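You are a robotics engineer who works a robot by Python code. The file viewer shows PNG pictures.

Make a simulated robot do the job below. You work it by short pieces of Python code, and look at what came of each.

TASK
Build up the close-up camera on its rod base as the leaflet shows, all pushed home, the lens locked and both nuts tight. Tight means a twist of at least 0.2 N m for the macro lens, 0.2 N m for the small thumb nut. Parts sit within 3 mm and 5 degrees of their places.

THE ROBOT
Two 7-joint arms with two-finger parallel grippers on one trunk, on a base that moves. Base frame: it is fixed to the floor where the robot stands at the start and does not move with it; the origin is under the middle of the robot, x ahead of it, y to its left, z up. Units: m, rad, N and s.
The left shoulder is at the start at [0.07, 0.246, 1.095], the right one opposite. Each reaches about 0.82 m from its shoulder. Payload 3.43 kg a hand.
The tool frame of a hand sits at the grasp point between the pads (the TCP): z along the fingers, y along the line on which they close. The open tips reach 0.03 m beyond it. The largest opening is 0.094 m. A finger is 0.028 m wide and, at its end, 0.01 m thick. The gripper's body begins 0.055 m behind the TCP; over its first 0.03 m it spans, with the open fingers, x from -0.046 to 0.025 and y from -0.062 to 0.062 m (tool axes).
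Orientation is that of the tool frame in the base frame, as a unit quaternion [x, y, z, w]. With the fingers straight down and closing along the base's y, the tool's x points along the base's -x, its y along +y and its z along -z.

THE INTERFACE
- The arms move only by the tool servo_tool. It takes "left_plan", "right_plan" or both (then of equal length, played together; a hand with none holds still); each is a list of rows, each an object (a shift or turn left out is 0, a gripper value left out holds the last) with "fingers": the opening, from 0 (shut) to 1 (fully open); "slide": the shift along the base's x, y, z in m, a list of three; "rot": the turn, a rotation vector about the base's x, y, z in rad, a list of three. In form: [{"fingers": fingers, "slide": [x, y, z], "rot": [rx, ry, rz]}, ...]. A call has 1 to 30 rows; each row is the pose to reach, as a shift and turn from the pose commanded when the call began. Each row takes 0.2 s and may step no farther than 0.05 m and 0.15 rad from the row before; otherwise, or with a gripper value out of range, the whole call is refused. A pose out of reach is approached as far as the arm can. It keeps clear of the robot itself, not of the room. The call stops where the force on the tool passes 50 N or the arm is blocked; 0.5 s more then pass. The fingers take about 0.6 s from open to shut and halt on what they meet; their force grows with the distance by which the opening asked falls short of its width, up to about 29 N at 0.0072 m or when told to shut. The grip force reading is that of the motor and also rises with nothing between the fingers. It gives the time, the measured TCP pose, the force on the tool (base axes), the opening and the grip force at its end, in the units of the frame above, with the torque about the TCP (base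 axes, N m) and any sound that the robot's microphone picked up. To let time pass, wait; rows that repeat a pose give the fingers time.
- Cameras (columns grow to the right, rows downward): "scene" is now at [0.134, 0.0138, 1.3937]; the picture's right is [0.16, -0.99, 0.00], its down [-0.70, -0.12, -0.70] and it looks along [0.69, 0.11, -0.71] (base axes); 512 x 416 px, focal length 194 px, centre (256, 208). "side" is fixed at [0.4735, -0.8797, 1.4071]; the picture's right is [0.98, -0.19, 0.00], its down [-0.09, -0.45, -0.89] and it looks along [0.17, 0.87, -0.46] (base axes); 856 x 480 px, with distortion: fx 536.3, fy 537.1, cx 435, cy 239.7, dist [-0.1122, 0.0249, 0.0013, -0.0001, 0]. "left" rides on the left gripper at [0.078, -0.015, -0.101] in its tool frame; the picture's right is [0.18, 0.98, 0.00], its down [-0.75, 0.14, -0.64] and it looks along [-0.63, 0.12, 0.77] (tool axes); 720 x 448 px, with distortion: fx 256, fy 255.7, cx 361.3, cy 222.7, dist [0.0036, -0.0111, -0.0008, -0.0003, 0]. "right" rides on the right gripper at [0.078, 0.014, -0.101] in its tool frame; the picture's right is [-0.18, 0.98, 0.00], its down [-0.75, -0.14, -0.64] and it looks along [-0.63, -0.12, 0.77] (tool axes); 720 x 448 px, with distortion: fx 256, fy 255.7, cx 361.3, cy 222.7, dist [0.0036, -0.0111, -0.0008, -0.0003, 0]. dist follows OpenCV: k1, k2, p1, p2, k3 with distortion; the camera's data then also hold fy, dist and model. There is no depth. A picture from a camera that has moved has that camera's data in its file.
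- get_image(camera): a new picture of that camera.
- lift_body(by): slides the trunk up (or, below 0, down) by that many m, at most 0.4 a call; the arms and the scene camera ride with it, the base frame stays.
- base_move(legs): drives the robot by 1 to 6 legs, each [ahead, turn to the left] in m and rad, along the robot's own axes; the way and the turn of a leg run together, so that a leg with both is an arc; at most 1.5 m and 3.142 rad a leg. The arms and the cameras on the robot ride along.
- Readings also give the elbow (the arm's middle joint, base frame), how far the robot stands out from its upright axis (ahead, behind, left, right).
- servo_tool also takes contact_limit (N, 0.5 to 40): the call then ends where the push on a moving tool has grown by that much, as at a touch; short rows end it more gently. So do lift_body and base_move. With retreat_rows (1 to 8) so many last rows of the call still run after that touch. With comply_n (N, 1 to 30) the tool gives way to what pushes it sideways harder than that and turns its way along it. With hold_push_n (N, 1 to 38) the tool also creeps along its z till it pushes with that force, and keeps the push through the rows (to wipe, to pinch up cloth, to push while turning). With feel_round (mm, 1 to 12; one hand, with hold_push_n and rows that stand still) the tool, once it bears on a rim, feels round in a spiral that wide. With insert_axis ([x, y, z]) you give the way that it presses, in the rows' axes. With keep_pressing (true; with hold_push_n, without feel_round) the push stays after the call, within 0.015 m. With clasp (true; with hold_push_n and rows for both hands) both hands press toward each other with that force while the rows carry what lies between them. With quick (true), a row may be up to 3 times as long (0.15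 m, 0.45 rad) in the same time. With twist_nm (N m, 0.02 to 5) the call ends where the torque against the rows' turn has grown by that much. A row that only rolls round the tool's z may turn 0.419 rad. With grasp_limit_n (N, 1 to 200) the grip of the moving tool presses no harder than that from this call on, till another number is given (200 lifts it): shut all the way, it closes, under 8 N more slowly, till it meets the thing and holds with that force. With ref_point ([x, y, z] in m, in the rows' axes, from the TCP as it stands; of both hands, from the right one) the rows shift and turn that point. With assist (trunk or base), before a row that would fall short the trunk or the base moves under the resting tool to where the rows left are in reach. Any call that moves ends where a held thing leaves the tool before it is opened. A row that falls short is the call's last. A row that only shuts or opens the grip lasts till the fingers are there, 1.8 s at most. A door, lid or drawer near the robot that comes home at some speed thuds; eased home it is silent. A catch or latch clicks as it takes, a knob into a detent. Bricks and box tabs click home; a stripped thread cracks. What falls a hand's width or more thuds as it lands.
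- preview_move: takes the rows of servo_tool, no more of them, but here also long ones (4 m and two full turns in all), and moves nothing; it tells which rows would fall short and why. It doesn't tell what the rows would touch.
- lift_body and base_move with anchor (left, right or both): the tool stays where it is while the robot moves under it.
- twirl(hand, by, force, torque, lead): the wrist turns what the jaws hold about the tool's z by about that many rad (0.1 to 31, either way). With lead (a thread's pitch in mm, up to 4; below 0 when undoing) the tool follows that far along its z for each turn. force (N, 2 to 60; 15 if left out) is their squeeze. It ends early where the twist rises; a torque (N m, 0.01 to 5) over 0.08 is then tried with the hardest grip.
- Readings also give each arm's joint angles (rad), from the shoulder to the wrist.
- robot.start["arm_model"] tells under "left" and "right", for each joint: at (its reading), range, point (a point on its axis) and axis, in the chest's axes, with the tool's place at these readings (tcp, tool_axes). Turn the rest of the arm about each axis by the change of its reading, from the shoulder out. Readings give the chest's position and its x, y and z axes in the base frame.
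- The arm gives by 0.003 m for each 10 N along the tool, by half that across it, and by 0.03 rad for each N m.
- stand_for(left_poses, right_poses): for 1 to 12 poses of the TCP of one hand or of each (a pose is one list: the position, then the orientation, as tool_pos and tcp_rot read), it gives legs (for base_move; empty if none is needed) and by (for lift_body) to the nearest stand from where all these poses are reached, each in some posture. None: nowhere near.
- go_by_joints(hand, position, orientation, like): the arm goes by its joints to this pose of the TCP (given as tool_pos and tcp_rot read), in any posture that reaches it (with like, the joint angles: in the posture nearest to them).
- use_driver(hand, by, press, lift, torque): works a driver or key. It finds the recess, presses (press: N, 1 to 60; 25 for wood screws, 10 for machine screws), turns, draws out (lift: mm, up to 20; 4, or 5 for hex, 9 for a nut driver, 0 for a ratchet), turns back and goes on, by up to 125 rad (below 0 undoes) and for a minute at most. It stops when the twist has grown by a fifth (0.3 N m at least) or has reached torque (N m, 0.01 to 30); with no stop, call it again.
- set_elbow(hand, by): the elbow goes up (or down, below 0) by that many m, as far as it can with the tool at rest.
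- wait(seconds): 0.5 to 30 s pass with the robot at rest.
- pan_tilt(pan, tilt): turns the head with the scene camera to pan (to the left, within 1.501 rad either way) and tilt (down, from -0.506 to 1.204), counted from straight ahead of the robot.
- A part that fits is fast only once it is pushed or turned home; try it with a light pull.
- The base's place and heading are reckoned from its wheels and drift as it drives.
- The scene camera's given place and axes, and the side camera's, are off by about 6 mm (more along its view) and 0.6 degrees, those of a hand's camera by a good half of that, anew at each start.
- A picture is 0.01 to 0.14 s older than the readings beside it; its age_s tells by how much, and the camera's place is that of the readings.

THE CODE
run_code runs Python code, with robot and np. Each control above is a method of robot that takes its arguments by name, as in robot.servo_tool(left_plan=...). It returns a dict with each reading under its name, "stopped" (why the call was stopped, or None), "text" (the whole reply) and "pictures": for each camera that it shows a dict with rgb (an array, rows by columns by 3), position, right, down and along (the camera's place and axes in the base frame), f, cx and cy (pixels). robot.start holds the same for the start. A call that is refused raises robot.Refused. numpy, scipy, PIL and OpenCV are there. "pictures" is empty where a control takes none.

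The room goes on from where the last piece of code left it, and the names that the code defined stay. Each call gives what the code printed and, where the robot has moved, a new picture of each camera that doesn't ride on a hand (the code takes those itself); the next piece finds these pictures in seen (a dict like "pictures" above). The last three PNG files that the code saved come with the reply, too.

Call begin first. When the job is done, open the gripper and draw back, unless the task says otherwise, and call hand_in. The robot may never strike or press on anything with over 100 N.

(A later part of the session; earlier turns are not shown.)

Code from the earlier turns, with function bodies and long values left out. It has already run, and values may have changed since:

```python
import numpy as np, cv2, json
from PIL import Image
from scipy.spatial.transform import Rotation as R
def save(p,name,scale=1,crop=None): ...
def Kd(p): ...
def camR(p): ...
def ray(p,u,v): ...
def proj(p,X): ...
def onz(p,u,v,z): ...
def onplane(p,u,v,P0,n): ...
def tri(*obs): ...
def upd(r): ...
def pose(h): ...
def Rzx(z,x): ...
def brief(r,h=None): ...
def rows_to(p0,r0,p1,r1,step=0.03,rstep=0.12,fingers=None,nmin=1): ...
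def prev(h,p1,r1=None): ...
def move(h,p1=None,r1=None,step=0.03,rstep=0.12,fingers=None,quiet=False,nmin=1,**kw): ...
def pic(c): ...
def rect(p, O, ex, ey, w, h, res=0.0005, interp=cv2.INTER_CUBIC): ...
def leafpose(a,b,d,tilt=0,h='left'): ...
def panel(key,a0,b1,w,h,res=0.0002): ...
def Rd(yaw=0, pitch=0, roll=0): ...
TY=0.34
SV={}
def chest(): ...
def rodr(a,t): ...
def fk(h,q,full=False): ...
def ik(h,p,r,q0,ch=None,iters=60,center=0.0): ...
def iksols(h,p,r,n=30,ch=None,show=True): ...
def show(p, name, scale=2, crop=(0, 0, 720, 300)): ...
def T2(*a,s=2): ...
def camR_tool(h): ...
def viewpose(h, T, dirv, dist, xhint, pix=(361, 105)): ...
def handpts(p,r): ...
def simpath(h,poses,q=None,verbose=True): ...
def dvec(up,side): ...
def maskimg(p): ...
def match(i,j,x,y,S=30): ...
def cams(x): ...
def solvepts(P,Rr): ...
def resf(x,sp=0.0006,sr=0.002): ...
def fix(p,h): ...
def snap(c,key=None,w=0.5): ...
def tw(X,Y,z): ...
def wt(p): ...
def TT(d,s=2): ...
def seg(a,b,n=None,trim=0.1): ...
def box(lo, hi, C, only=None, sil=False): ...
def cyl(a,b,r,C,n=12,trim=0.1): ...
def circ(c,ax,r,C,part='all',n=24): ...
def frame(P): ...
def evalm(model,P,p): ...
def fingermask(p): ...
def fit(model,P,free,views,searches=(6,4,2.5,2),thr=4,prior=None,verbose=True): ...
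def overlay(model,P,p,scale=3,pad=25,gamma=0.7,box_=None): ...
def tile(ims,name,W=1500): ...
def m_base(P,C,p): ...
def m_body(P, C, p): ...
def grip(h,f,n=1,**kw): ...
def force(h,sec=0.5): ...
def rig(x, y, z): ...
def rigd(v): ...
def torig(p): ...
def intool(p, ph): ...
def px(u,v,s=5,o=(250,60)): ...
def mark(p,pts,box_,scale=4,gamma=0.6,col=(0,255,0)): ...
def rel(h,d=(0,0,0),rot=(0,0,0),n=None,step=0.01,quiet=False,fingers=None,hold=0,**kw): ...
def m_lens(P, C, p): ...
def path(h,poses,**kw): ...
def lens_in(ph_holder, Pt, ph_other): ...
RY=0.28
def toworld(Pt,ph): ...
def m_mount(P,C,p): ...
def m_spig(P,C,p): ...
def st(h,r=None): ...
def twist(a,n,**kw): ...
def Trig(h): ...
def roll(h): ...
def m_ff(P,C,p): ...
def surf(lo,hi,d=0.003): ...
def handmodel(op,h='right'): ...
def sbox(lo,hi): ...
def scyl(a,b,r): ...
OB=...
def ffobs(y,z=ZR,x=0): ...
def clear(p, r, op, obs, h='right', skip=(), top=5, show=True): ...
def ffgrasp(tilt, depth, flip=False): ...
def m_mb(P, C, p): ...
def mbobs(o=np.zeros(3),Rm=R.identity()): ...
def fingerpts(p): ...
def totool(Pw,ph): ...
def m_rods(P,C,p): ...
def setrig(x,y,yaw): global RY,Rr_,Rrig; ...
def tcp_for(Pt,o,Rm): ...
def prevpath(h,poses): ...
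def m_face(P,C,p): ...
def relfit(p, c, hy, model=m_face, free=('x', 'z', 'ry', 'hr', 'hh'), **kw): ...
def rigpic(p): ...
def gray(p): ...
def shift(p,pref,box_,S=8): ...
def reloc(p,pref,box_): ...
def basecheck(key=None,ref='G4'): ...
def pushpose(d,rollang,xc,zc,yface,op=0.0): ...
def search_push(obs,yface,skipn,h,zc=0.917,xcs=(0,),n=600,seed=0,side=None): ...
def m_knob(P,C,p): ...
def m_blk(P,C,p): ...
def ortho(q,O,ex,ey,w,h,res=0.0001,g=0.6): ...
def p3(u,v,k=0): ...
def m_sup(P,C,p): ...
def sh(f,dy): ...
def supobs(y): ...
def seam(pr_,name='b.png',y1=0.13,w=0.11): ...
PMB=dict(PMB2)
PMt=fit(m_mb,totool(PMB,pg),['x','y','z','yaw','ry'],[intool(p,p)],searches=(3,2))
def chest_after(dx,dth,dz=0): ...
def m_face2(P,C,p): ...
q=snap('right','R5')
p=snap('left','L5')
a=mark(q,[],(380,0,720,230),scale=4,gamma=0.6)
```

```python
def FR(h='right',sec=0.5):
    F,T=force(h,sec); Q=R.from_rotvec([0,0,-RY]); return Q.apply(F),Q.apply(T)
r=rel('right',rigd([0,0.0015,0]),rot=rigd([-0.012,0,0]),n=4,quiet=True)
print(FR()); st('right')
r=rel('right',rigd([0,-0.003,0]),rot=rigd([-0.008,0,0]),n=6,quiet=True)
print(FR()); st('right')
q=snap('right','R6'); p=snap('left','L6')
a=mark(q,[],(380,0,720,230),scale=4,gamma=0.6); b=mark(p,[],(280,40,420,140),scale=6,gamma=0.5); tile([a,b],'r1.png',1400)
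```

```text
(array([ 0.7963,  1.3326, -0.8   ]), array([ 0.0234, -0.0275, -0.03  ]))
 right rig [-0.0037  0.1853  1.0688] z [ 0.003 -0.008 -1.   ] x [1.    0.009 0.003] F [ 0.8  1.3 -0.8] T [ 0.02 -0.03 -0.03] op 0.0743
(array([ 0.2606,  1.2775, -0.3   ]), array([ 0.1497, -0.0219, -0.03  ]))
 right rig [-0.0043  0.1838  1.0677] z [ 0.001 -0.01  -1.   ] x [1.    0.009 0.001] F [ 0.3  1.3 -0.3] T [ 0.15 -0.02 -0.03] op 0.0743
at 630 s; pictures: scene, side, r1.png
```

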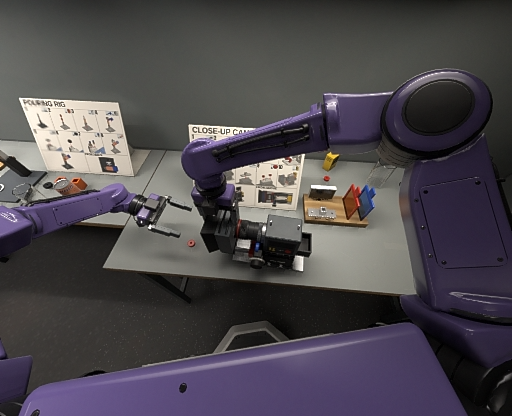

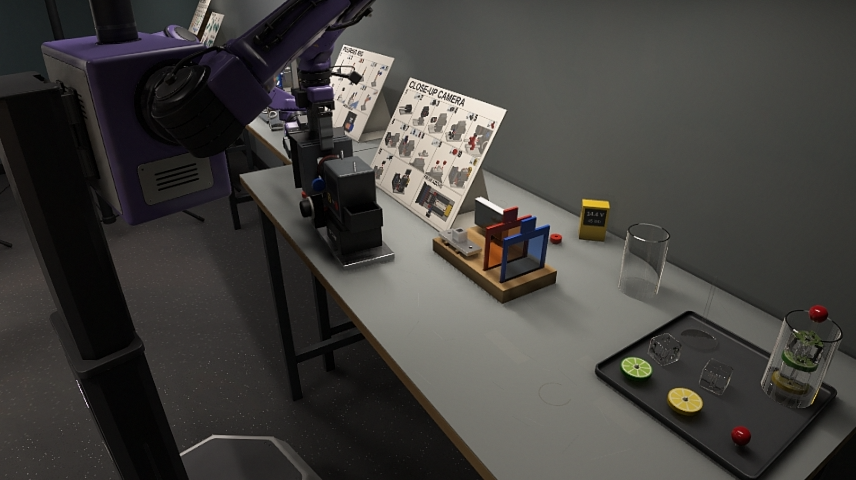

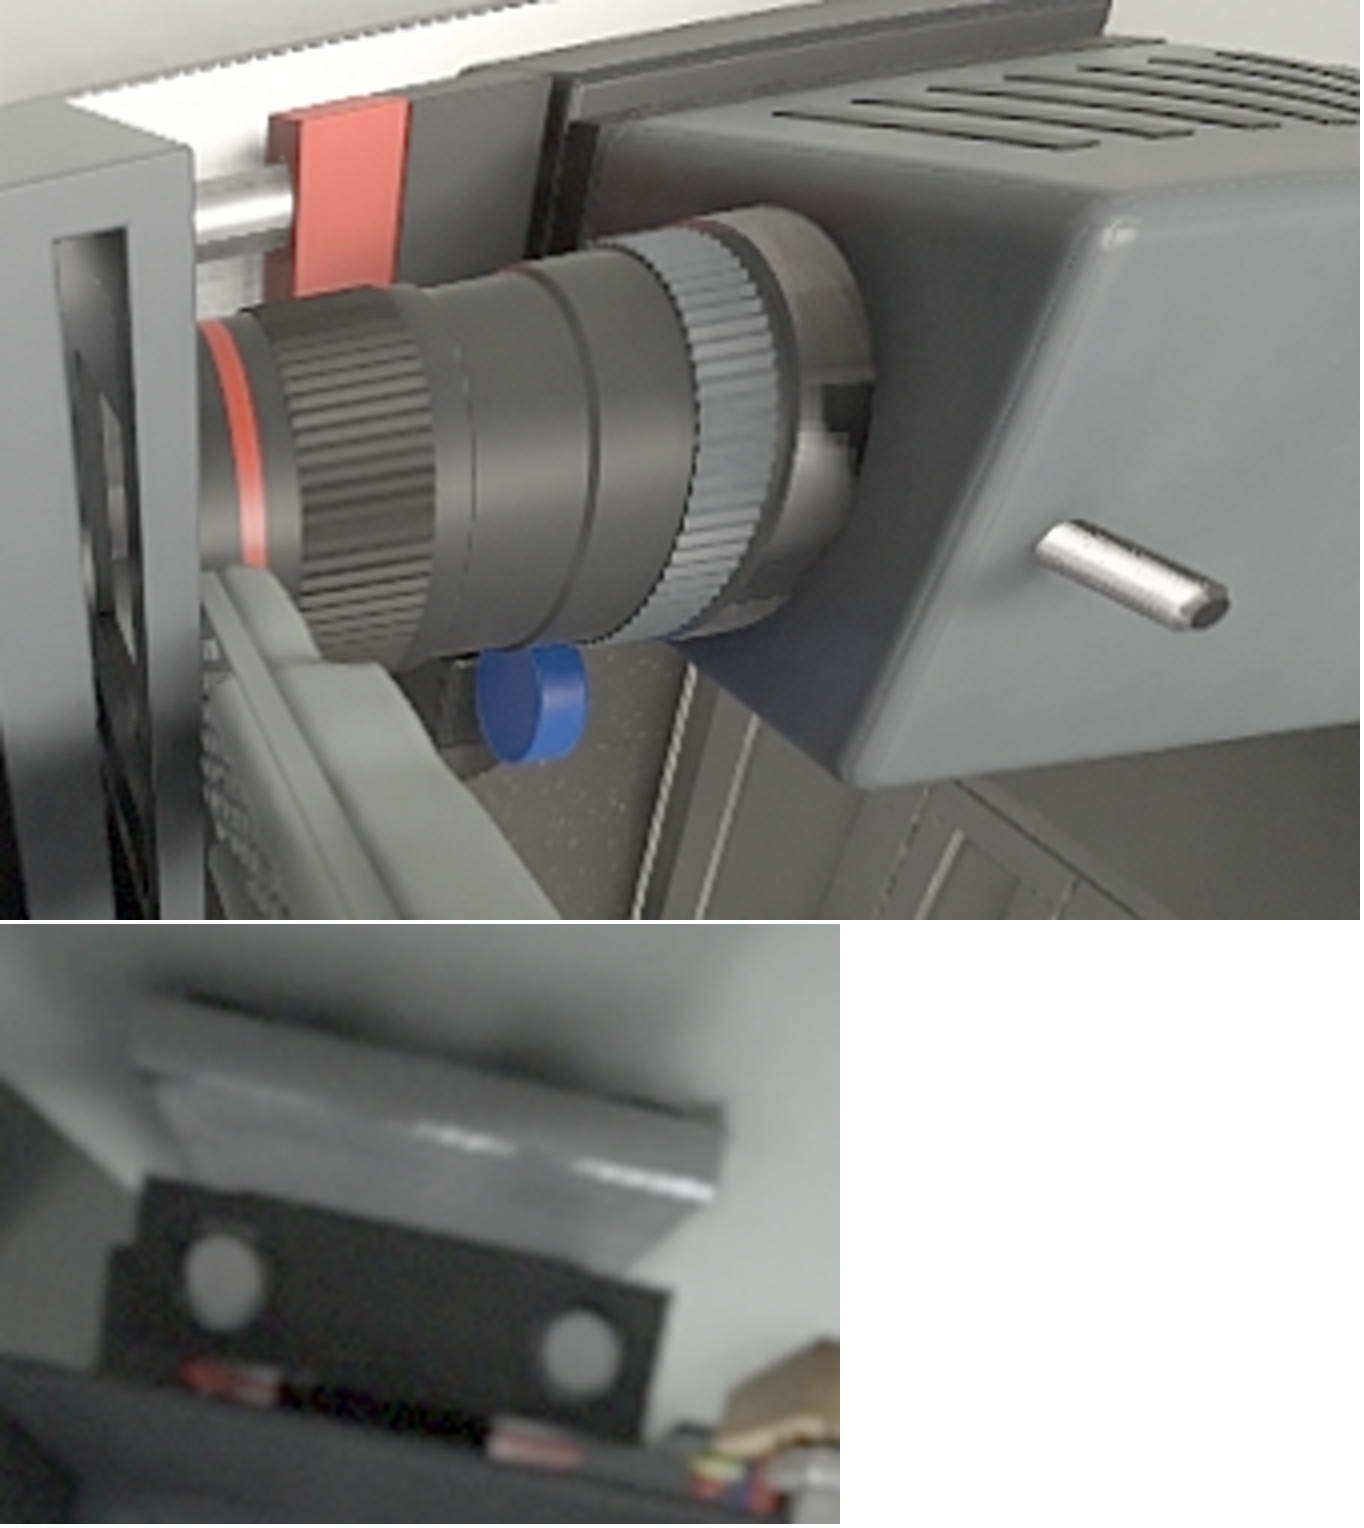

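```python
for k in range(5):
    r=rel('right',rigd([0,-0.0015,0]),n=3,quiet=True)
    F,T=FR(); p_,r_=pose('right'); print(torig(p_),'tilt',(R.from_rotvec([0,0,-RY])*r_).apply([0,0,1]).round(4),F.round(1),T.round(2))
    if F[1]>5: break
q=snap('right','R7'); p=snap('left','L7')
a=mark(q,[],(380,0,720,230),scale=4,gamma=0.6); b=mark(p,[],(280,40,420,140),scale=6,gamma=0.5); tile([a,b],'r1.png',1400)
```

```text
[-0.0029  0.1815  1.0682] tilt [ 0.0004 -0.0122 -0.9999] [-0.3  0.8  0.4] [ 0.12  0.07 -0.02]
[-0.0034  0.1801  1.0684] tilt [ 0.0023 -0.0124 -0.9999] [1.3 1.  1.8] [ 0.15 -0.04 -0.04]
[-0.0032  0.1796  1.0675] tilt [ 0.0001 -0.0141 -0.9999] [0.  1.9 0.9] [ 0.09  0.07 -0.07]
[-0.0033  0.1795  1.0675] tilt [ 0.0004 -0.0122 -0.9999] [1.2 4.8 0.7] [ 0.1   0.01 -0.05]
[-0.0035  0.1793  1.0677] tilt [-0.0014 -0.0099 -1.    ] [0.9 8.4 0.2] [ 0.18  0.02 -0.14]
at 637 s; pictures: scene, side, r1.png
```

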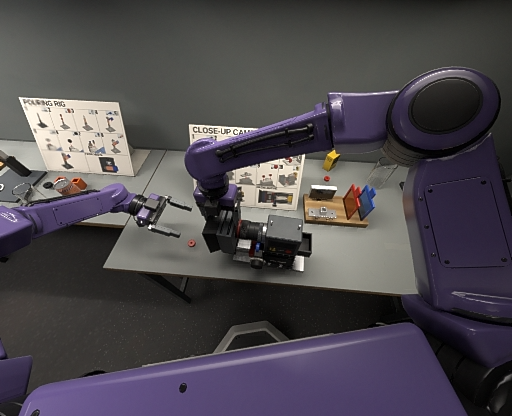

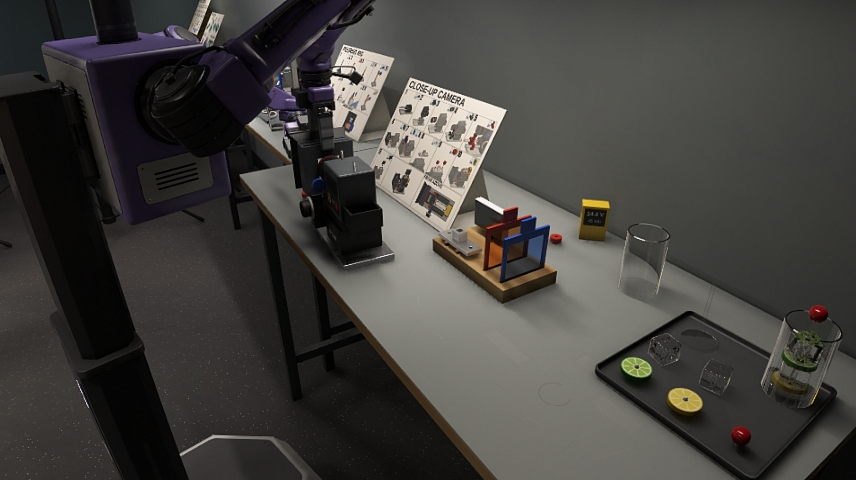

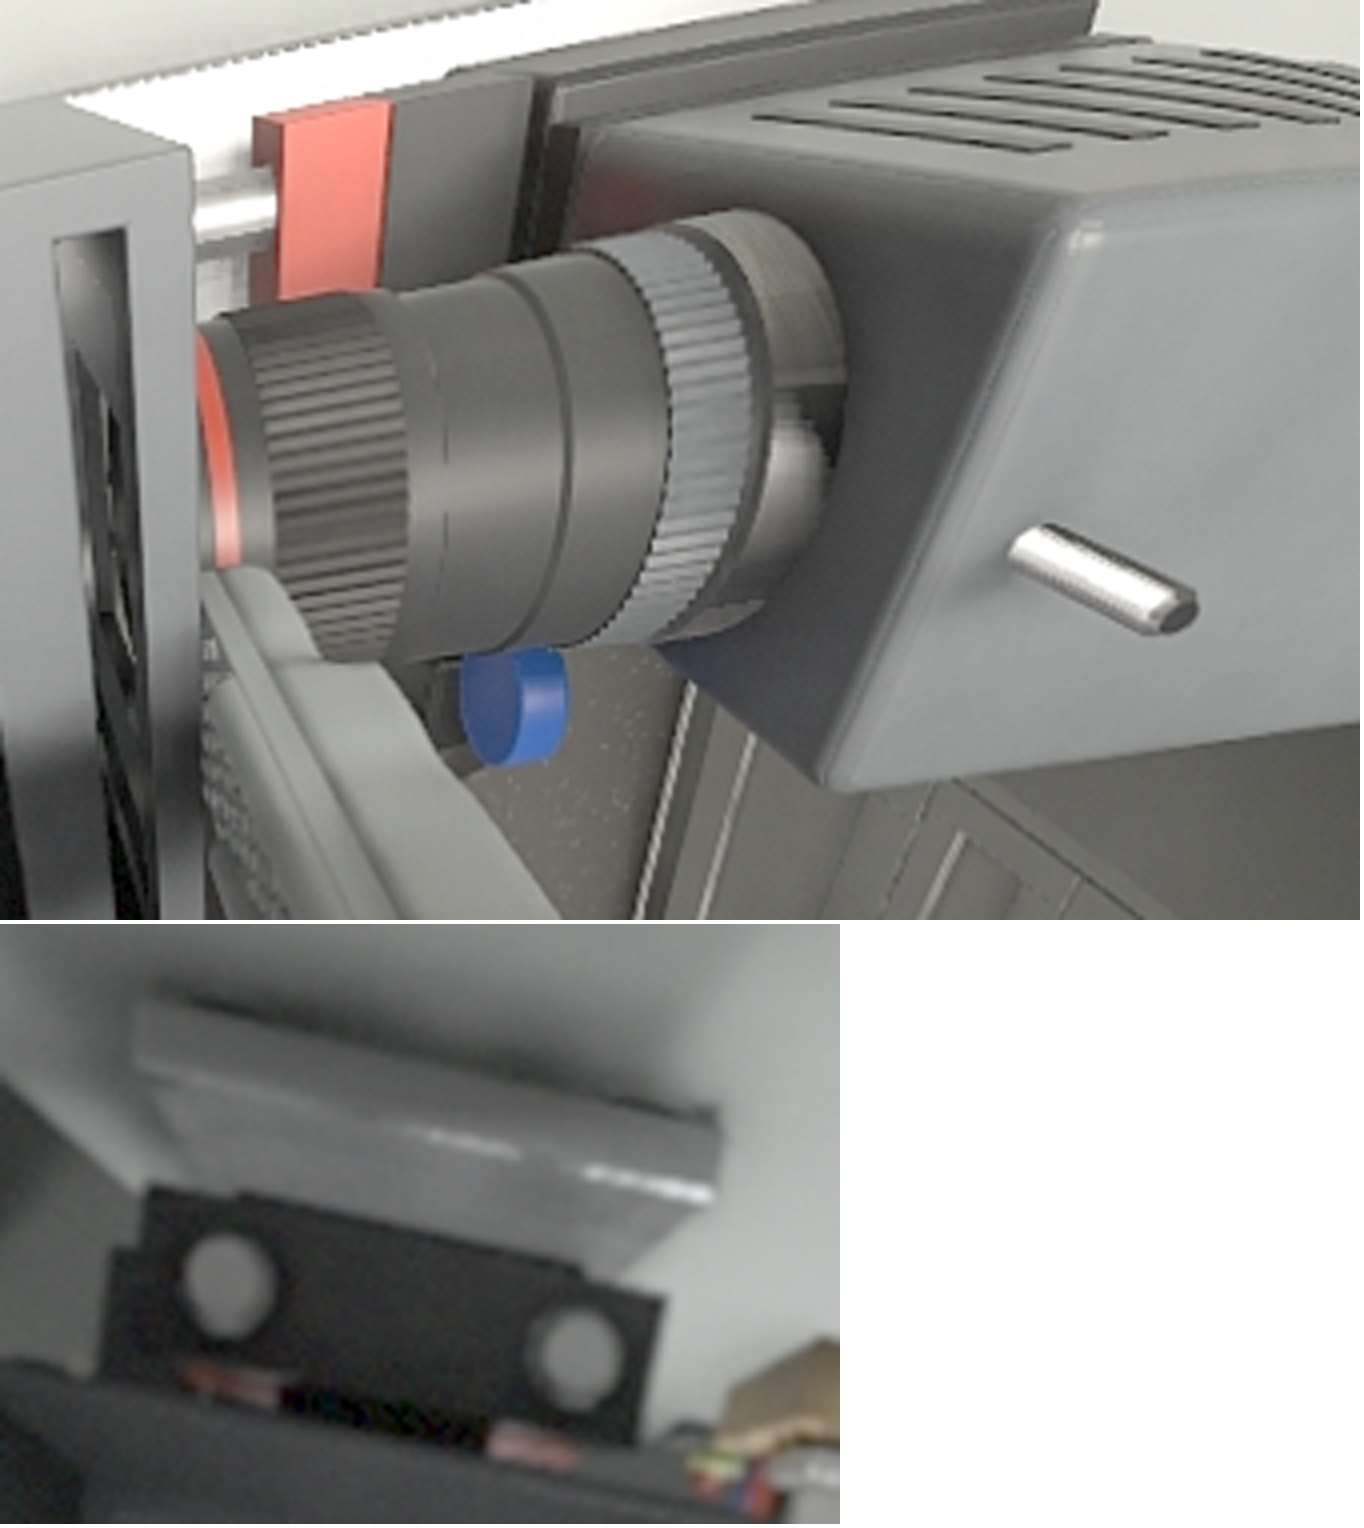

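```python
r=rel('right',rigd([0,0.0025,0]),n=3,quiet=True)
print(FR()); st('right')
grip('right',0.84); grip('right',0.95)
print(FR()); st('right')
rel('right',[0,0,0.06],step=0.01,contact_limit=8,quiet=True)
st('right')
q=snap('right','R8'); save(q,'r1.png',2)
```

```text
(array([ 0.1225,  3.7088, -0.1   ]), array([ 0.2404,  0.0042, -0.11  ]))
 right rig [-0.0034  0.1793  1.0676] z [ 0.    -0.012 -1.   ] x [1.    0.005 0.   ] F [ 0.1  3.7 -0.1] T [ 0.24  0.   -0.11] op 0.0743
(array([-0.6319, -0.0277,  0.1   ]), array([-0.0371, -0.0206,  0.01  ]))
 right rig [-0.0031  0.1782  1.0679] z [-0.002 -0.012 -1.   ] x [ 1.     0.003 -0.002] F [-0.6 -0.   0.1] T [-0.04 -0.02  0.01] op 0.0894
 right rig [-0.0035  0.1781  1.1272] z [-0.    -0.018 -1.   ] x [ 1.     0.011 -0.001] F [-0.1  0.  -0.4] T [-0.03  0.01 -0.02] op 0.0894
at 645 s; pictures: scene, side, r1.png
```

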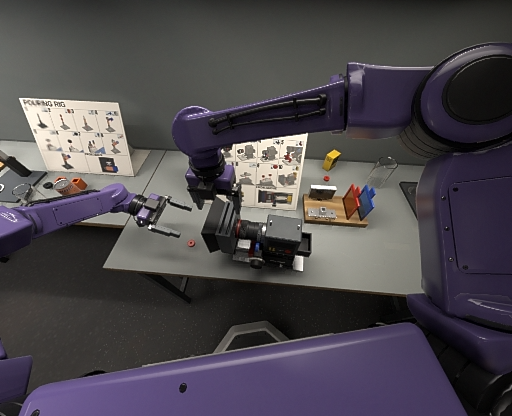

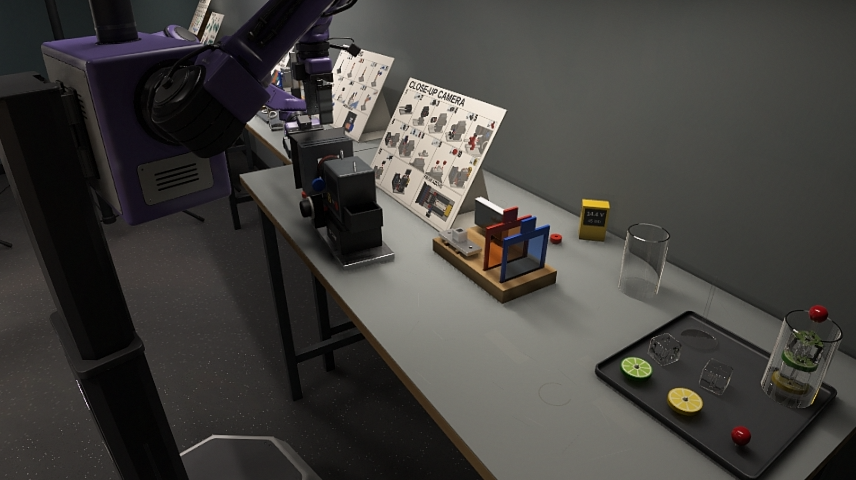

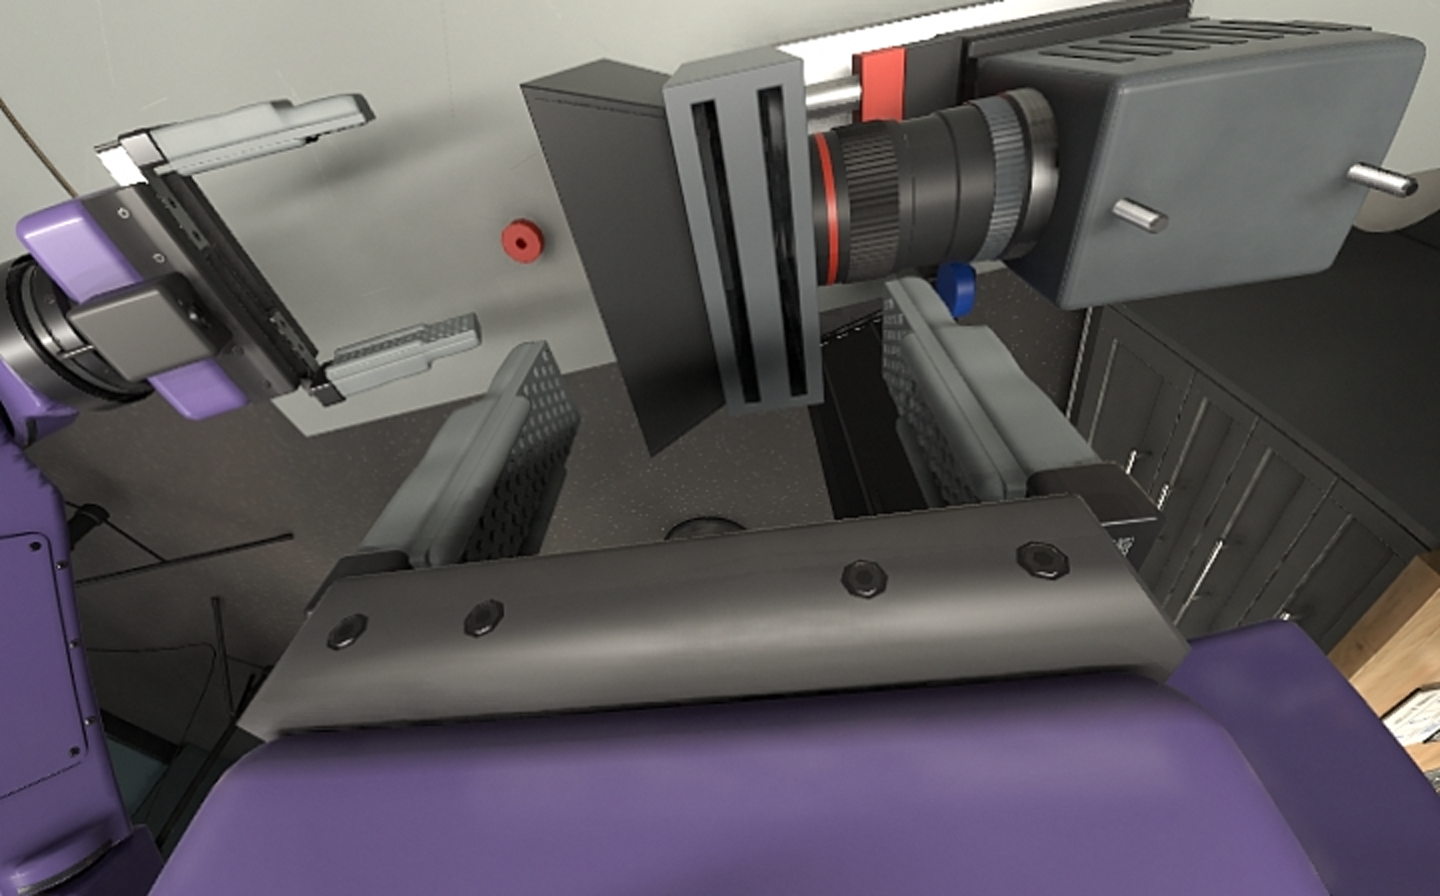

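```python
RM=Rd(RY+np.pi,0)
print(torig(SV['R8']['position']))
move('right',rig(-0.003,0.150,1.11),RM,step=0.015,quiet=True)
q=snap('right','R9'); print(torig(q['position']))
a=mark(q,[],(290,0,620,230),scale=5,gamma=0.6); tile([a],'r1.png',1700)
PM=dict(PMB); o=rig(0,0.1415,0.91); PM.update(x=o[0],y=o[1],z=0.9095,yaw=RY,rx=0,ry=0)
PM=fit(m_mb,PM,['x','y','z','yaw','rx','ry'],[SV['R8'],SV['R9']])
print(torig(frame(PM)[0]))
tile([overlay(m_mb,PM,SV[k]) for k in('R8','R9')],'o.png',1800)
```

```text
[0.0688 0.1642 1.2267]
[0.0692 0.1317 1.2095]
n [141, 148] mad 0.26 x=0.4594(0.2) y=0.2796(0.3) z=0.9095(0.2) yaw=0.2769(0.9) rx=-0.0014(2.0) ry=-0.0087(1.3)
[0.0006 0.1421 0.9095]
at 646 s; pictures: scene, side, r1.png, o.png
```

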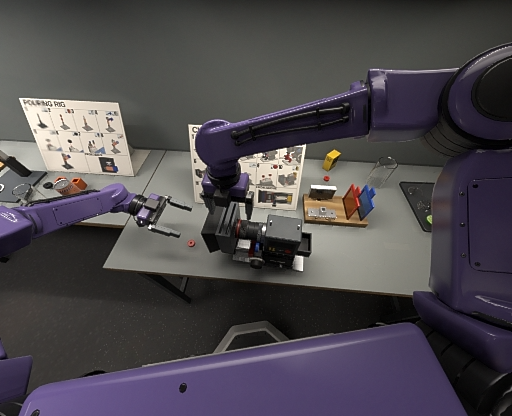

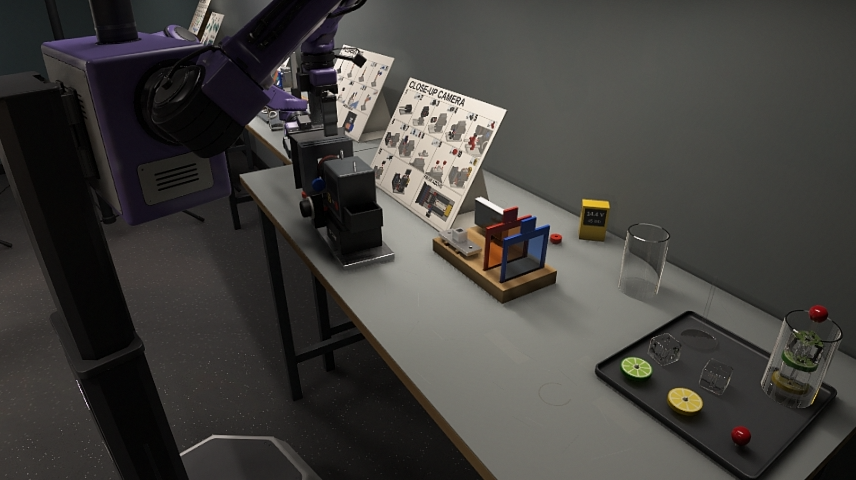

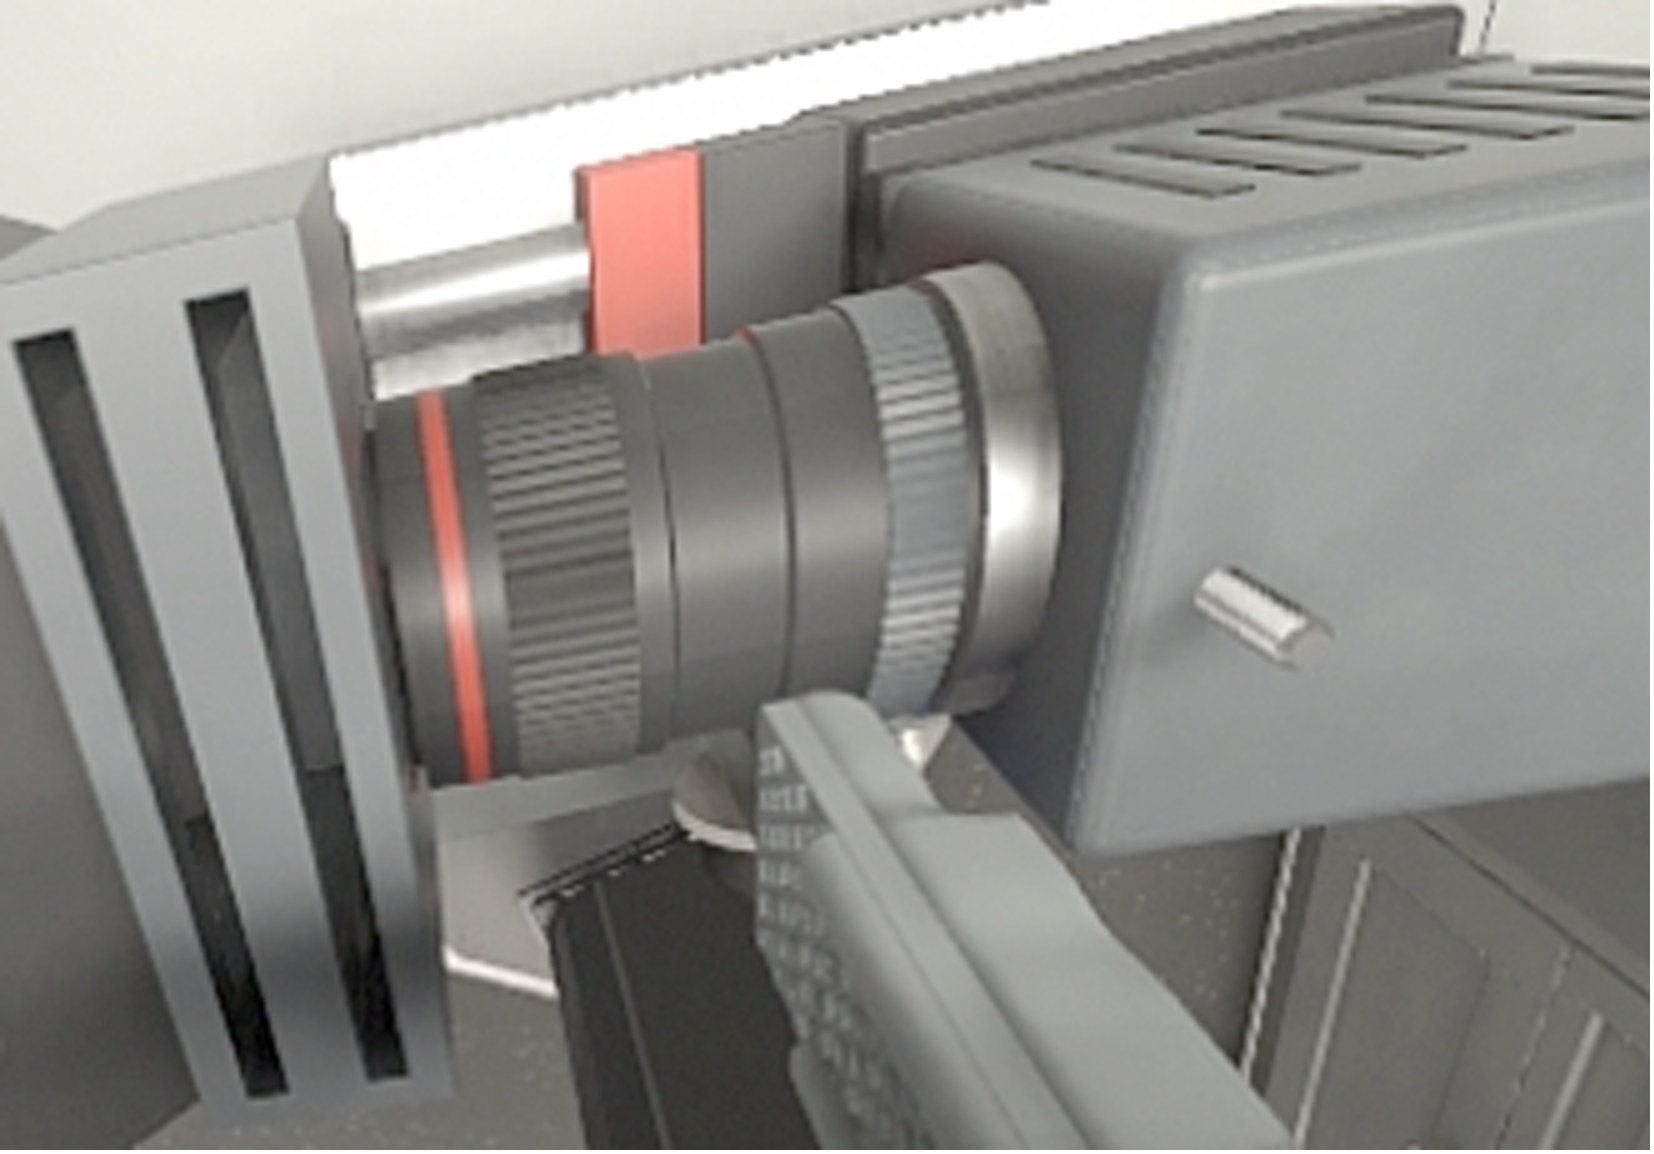

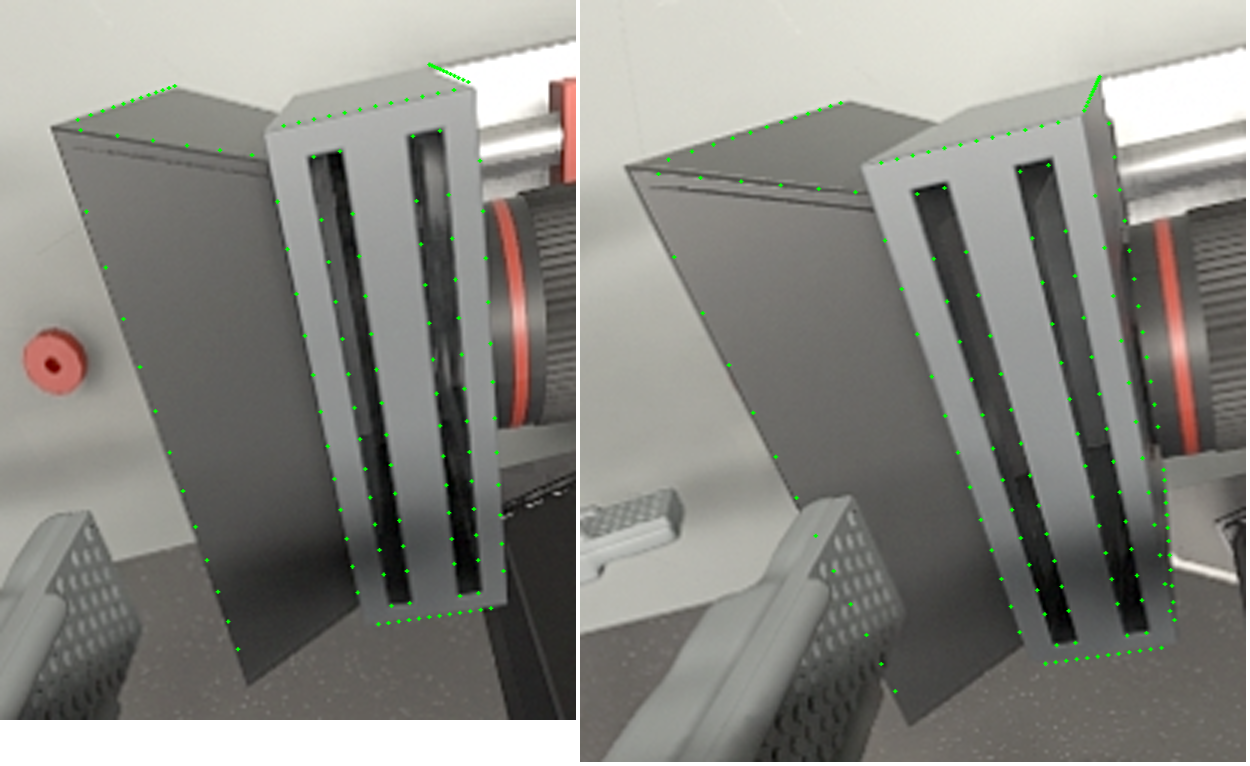

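```python
print(list(OB.keys()) if isinstance(OB,dict) else type(OB))
RT=Rd(TY+np.pi,0)
P_=[(rig(0,0.14,1.15),RM),(rig(0.03,-0.05,1.16),RM),(tw(0.72,-0.29,1.12),RT)]
print(prevpath('right',P_))
print(prevpath('right',[(rig(0,0.17,1.21),RM)]))
```

```text
['table', 'plate', 'block', 'body', 'pocket', 'studF', 'studB', 'mount', 'lens', 'rodN', 'rodF', 'leaf']
every row is in reach
every row is in reach
every row is in reach
every row is in reach
at 646 s; pictures: scene, side
```

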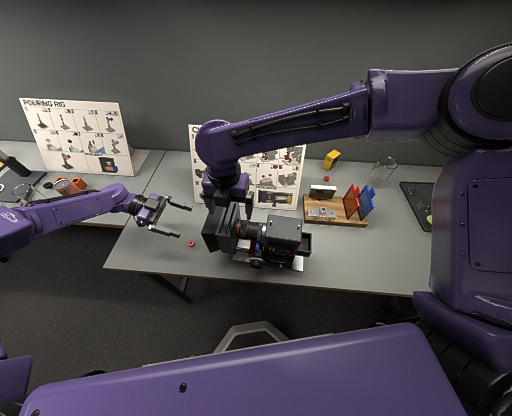

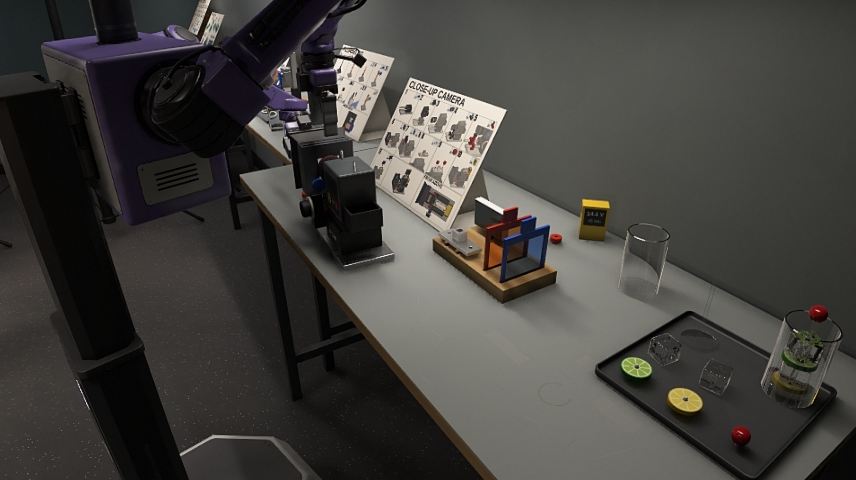

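```python
move('right',rig(0,0.14,1.135),RM,quiet=True)
move('right',rig(-0.01,0.04,1.135),RM,quiet=True); snap('right','B1')
move('right',rig(-0.0,-0.06,1.135),RM,quiet=True); snap('right','B2')
move('right',tw(0.62,-0.22,1.13),RT,quiet=True)
move('right',tw(0.70,-0.22,1.10),RT,quiet=True); snap('right','T1')
move('right',tw(0.72,-0.36,1.10),RT,quiet=True); snap('right','T2')
st('right')
tile([Image.fromarray(SV[k]['rgb']).resize((1000,622),Image.BICUBIC) for k in('B1','B2')],'b.png',2010)
save(SV['T1'],'t1.png',2); save(SV['T2'],'t2.png',2)
```

```text
right rig [ 0.2223 -0.3156  1.0997] z [ 0.002  0.002 -1.   ] x [0.998 0.064 0.002] F [-0.6  0.3  0.1] T [ 0.02 -0.01  0.03] op 0.0894
Traceback (most recent call last):
  File "code114", line 8, in <module>
    tile([Image.fromarray(SV[k]['rgb']).resize((1000,622),Image.BICUBIC) for k in('B1','B2')],'b.png',2010)
    ~~~~^^^^^^^^^^^^^^^^^^^^^^^^^^^^^^^^^^^^^^^^^^^^^^^^^^^^^^^^^^^^^^^^^^^^^^^^^^^^^^^^^^^^^^^^^^^^^^^^^^^
  File "code21", line 81, in tile
    cur.append(im); w+=im.shape[1]+4
                       ^^^^^^^^
AttributeError: 'Image' object has no attribute 'shape'. Did you mean: 'save'?
at 657 s; pictures: scene, side
```

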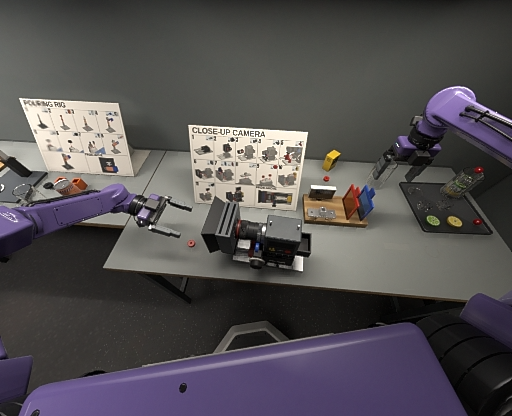

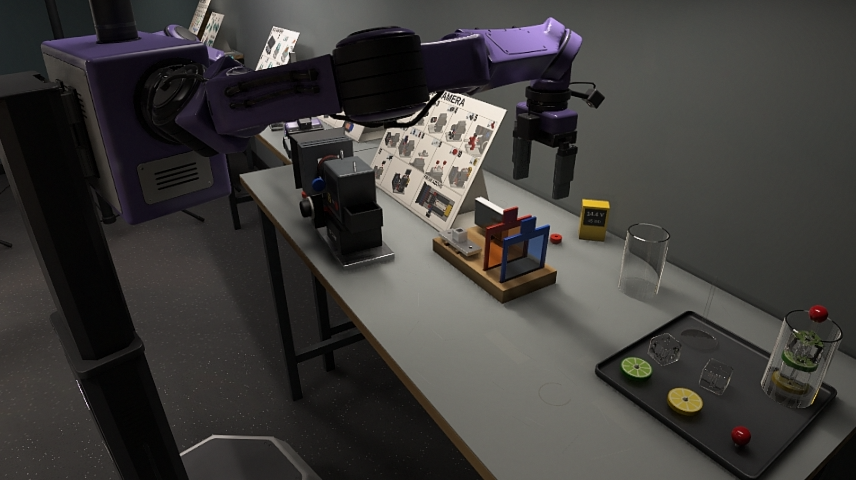

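```python
tile([cv2.resize(SV[k]['rgb'],(1000,622),interpolation=cv2.INTER_CUBIC) for k in('B1','B2')],'b.png',2010)
save(SV['T1'],'t1.png',2); save(SV['T2'],'t2.png',2)
```

```text
at 657 s; pictures: t1.png, t2.png
```

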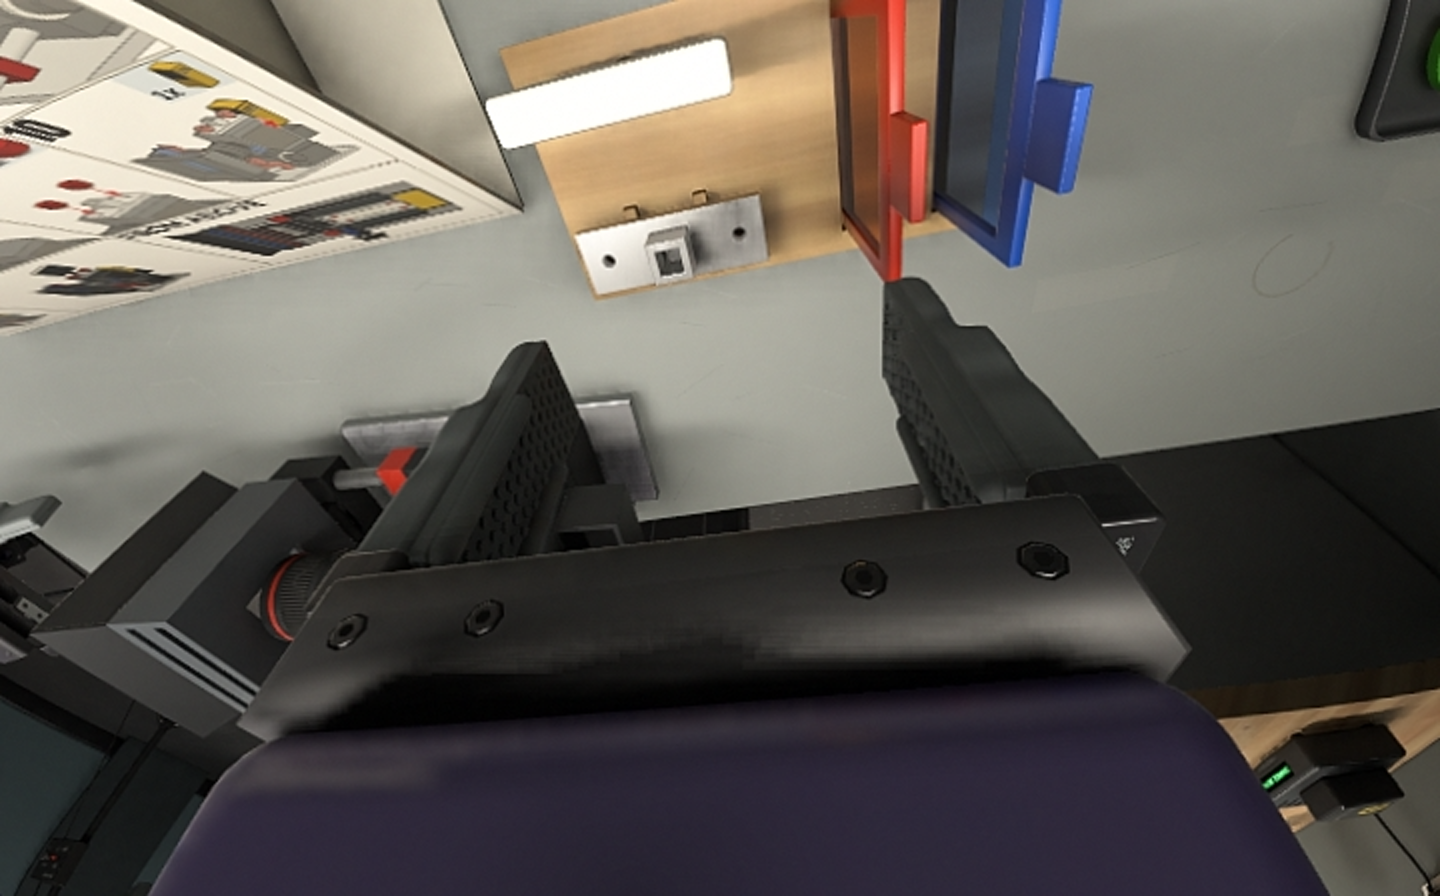

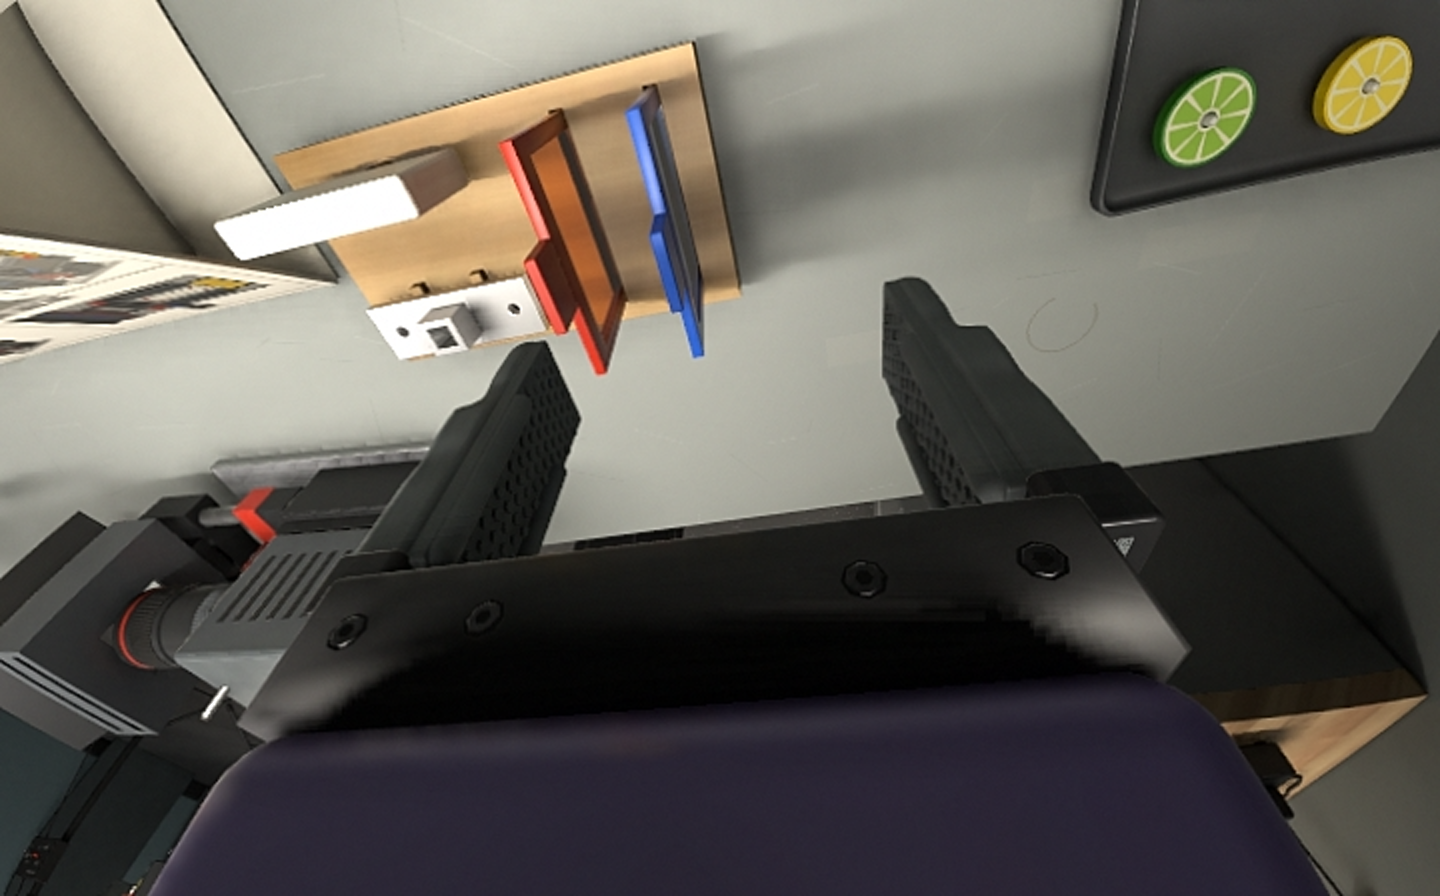

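```python
move('right',tw(0.735,-0.29,1.085),RT,quiet=True); snap('right','T3')
move('right',tw(0.735,-0.23,1.10),RT,quiet=True); snap('right','T4')
def t2(a,b): return tri((SV['T1'],(a[0]/2-0.25,a[1]/2-0.25)),(SV['T2'],(b[0]/2-0.25,b[1]/2-0.25)))
save(SV['T3'],'t1.png',2); save(SV['T4'],'t2.png',2)
```

```text
at 660 s; pictures: scene, side, t1.png, t2.png
```

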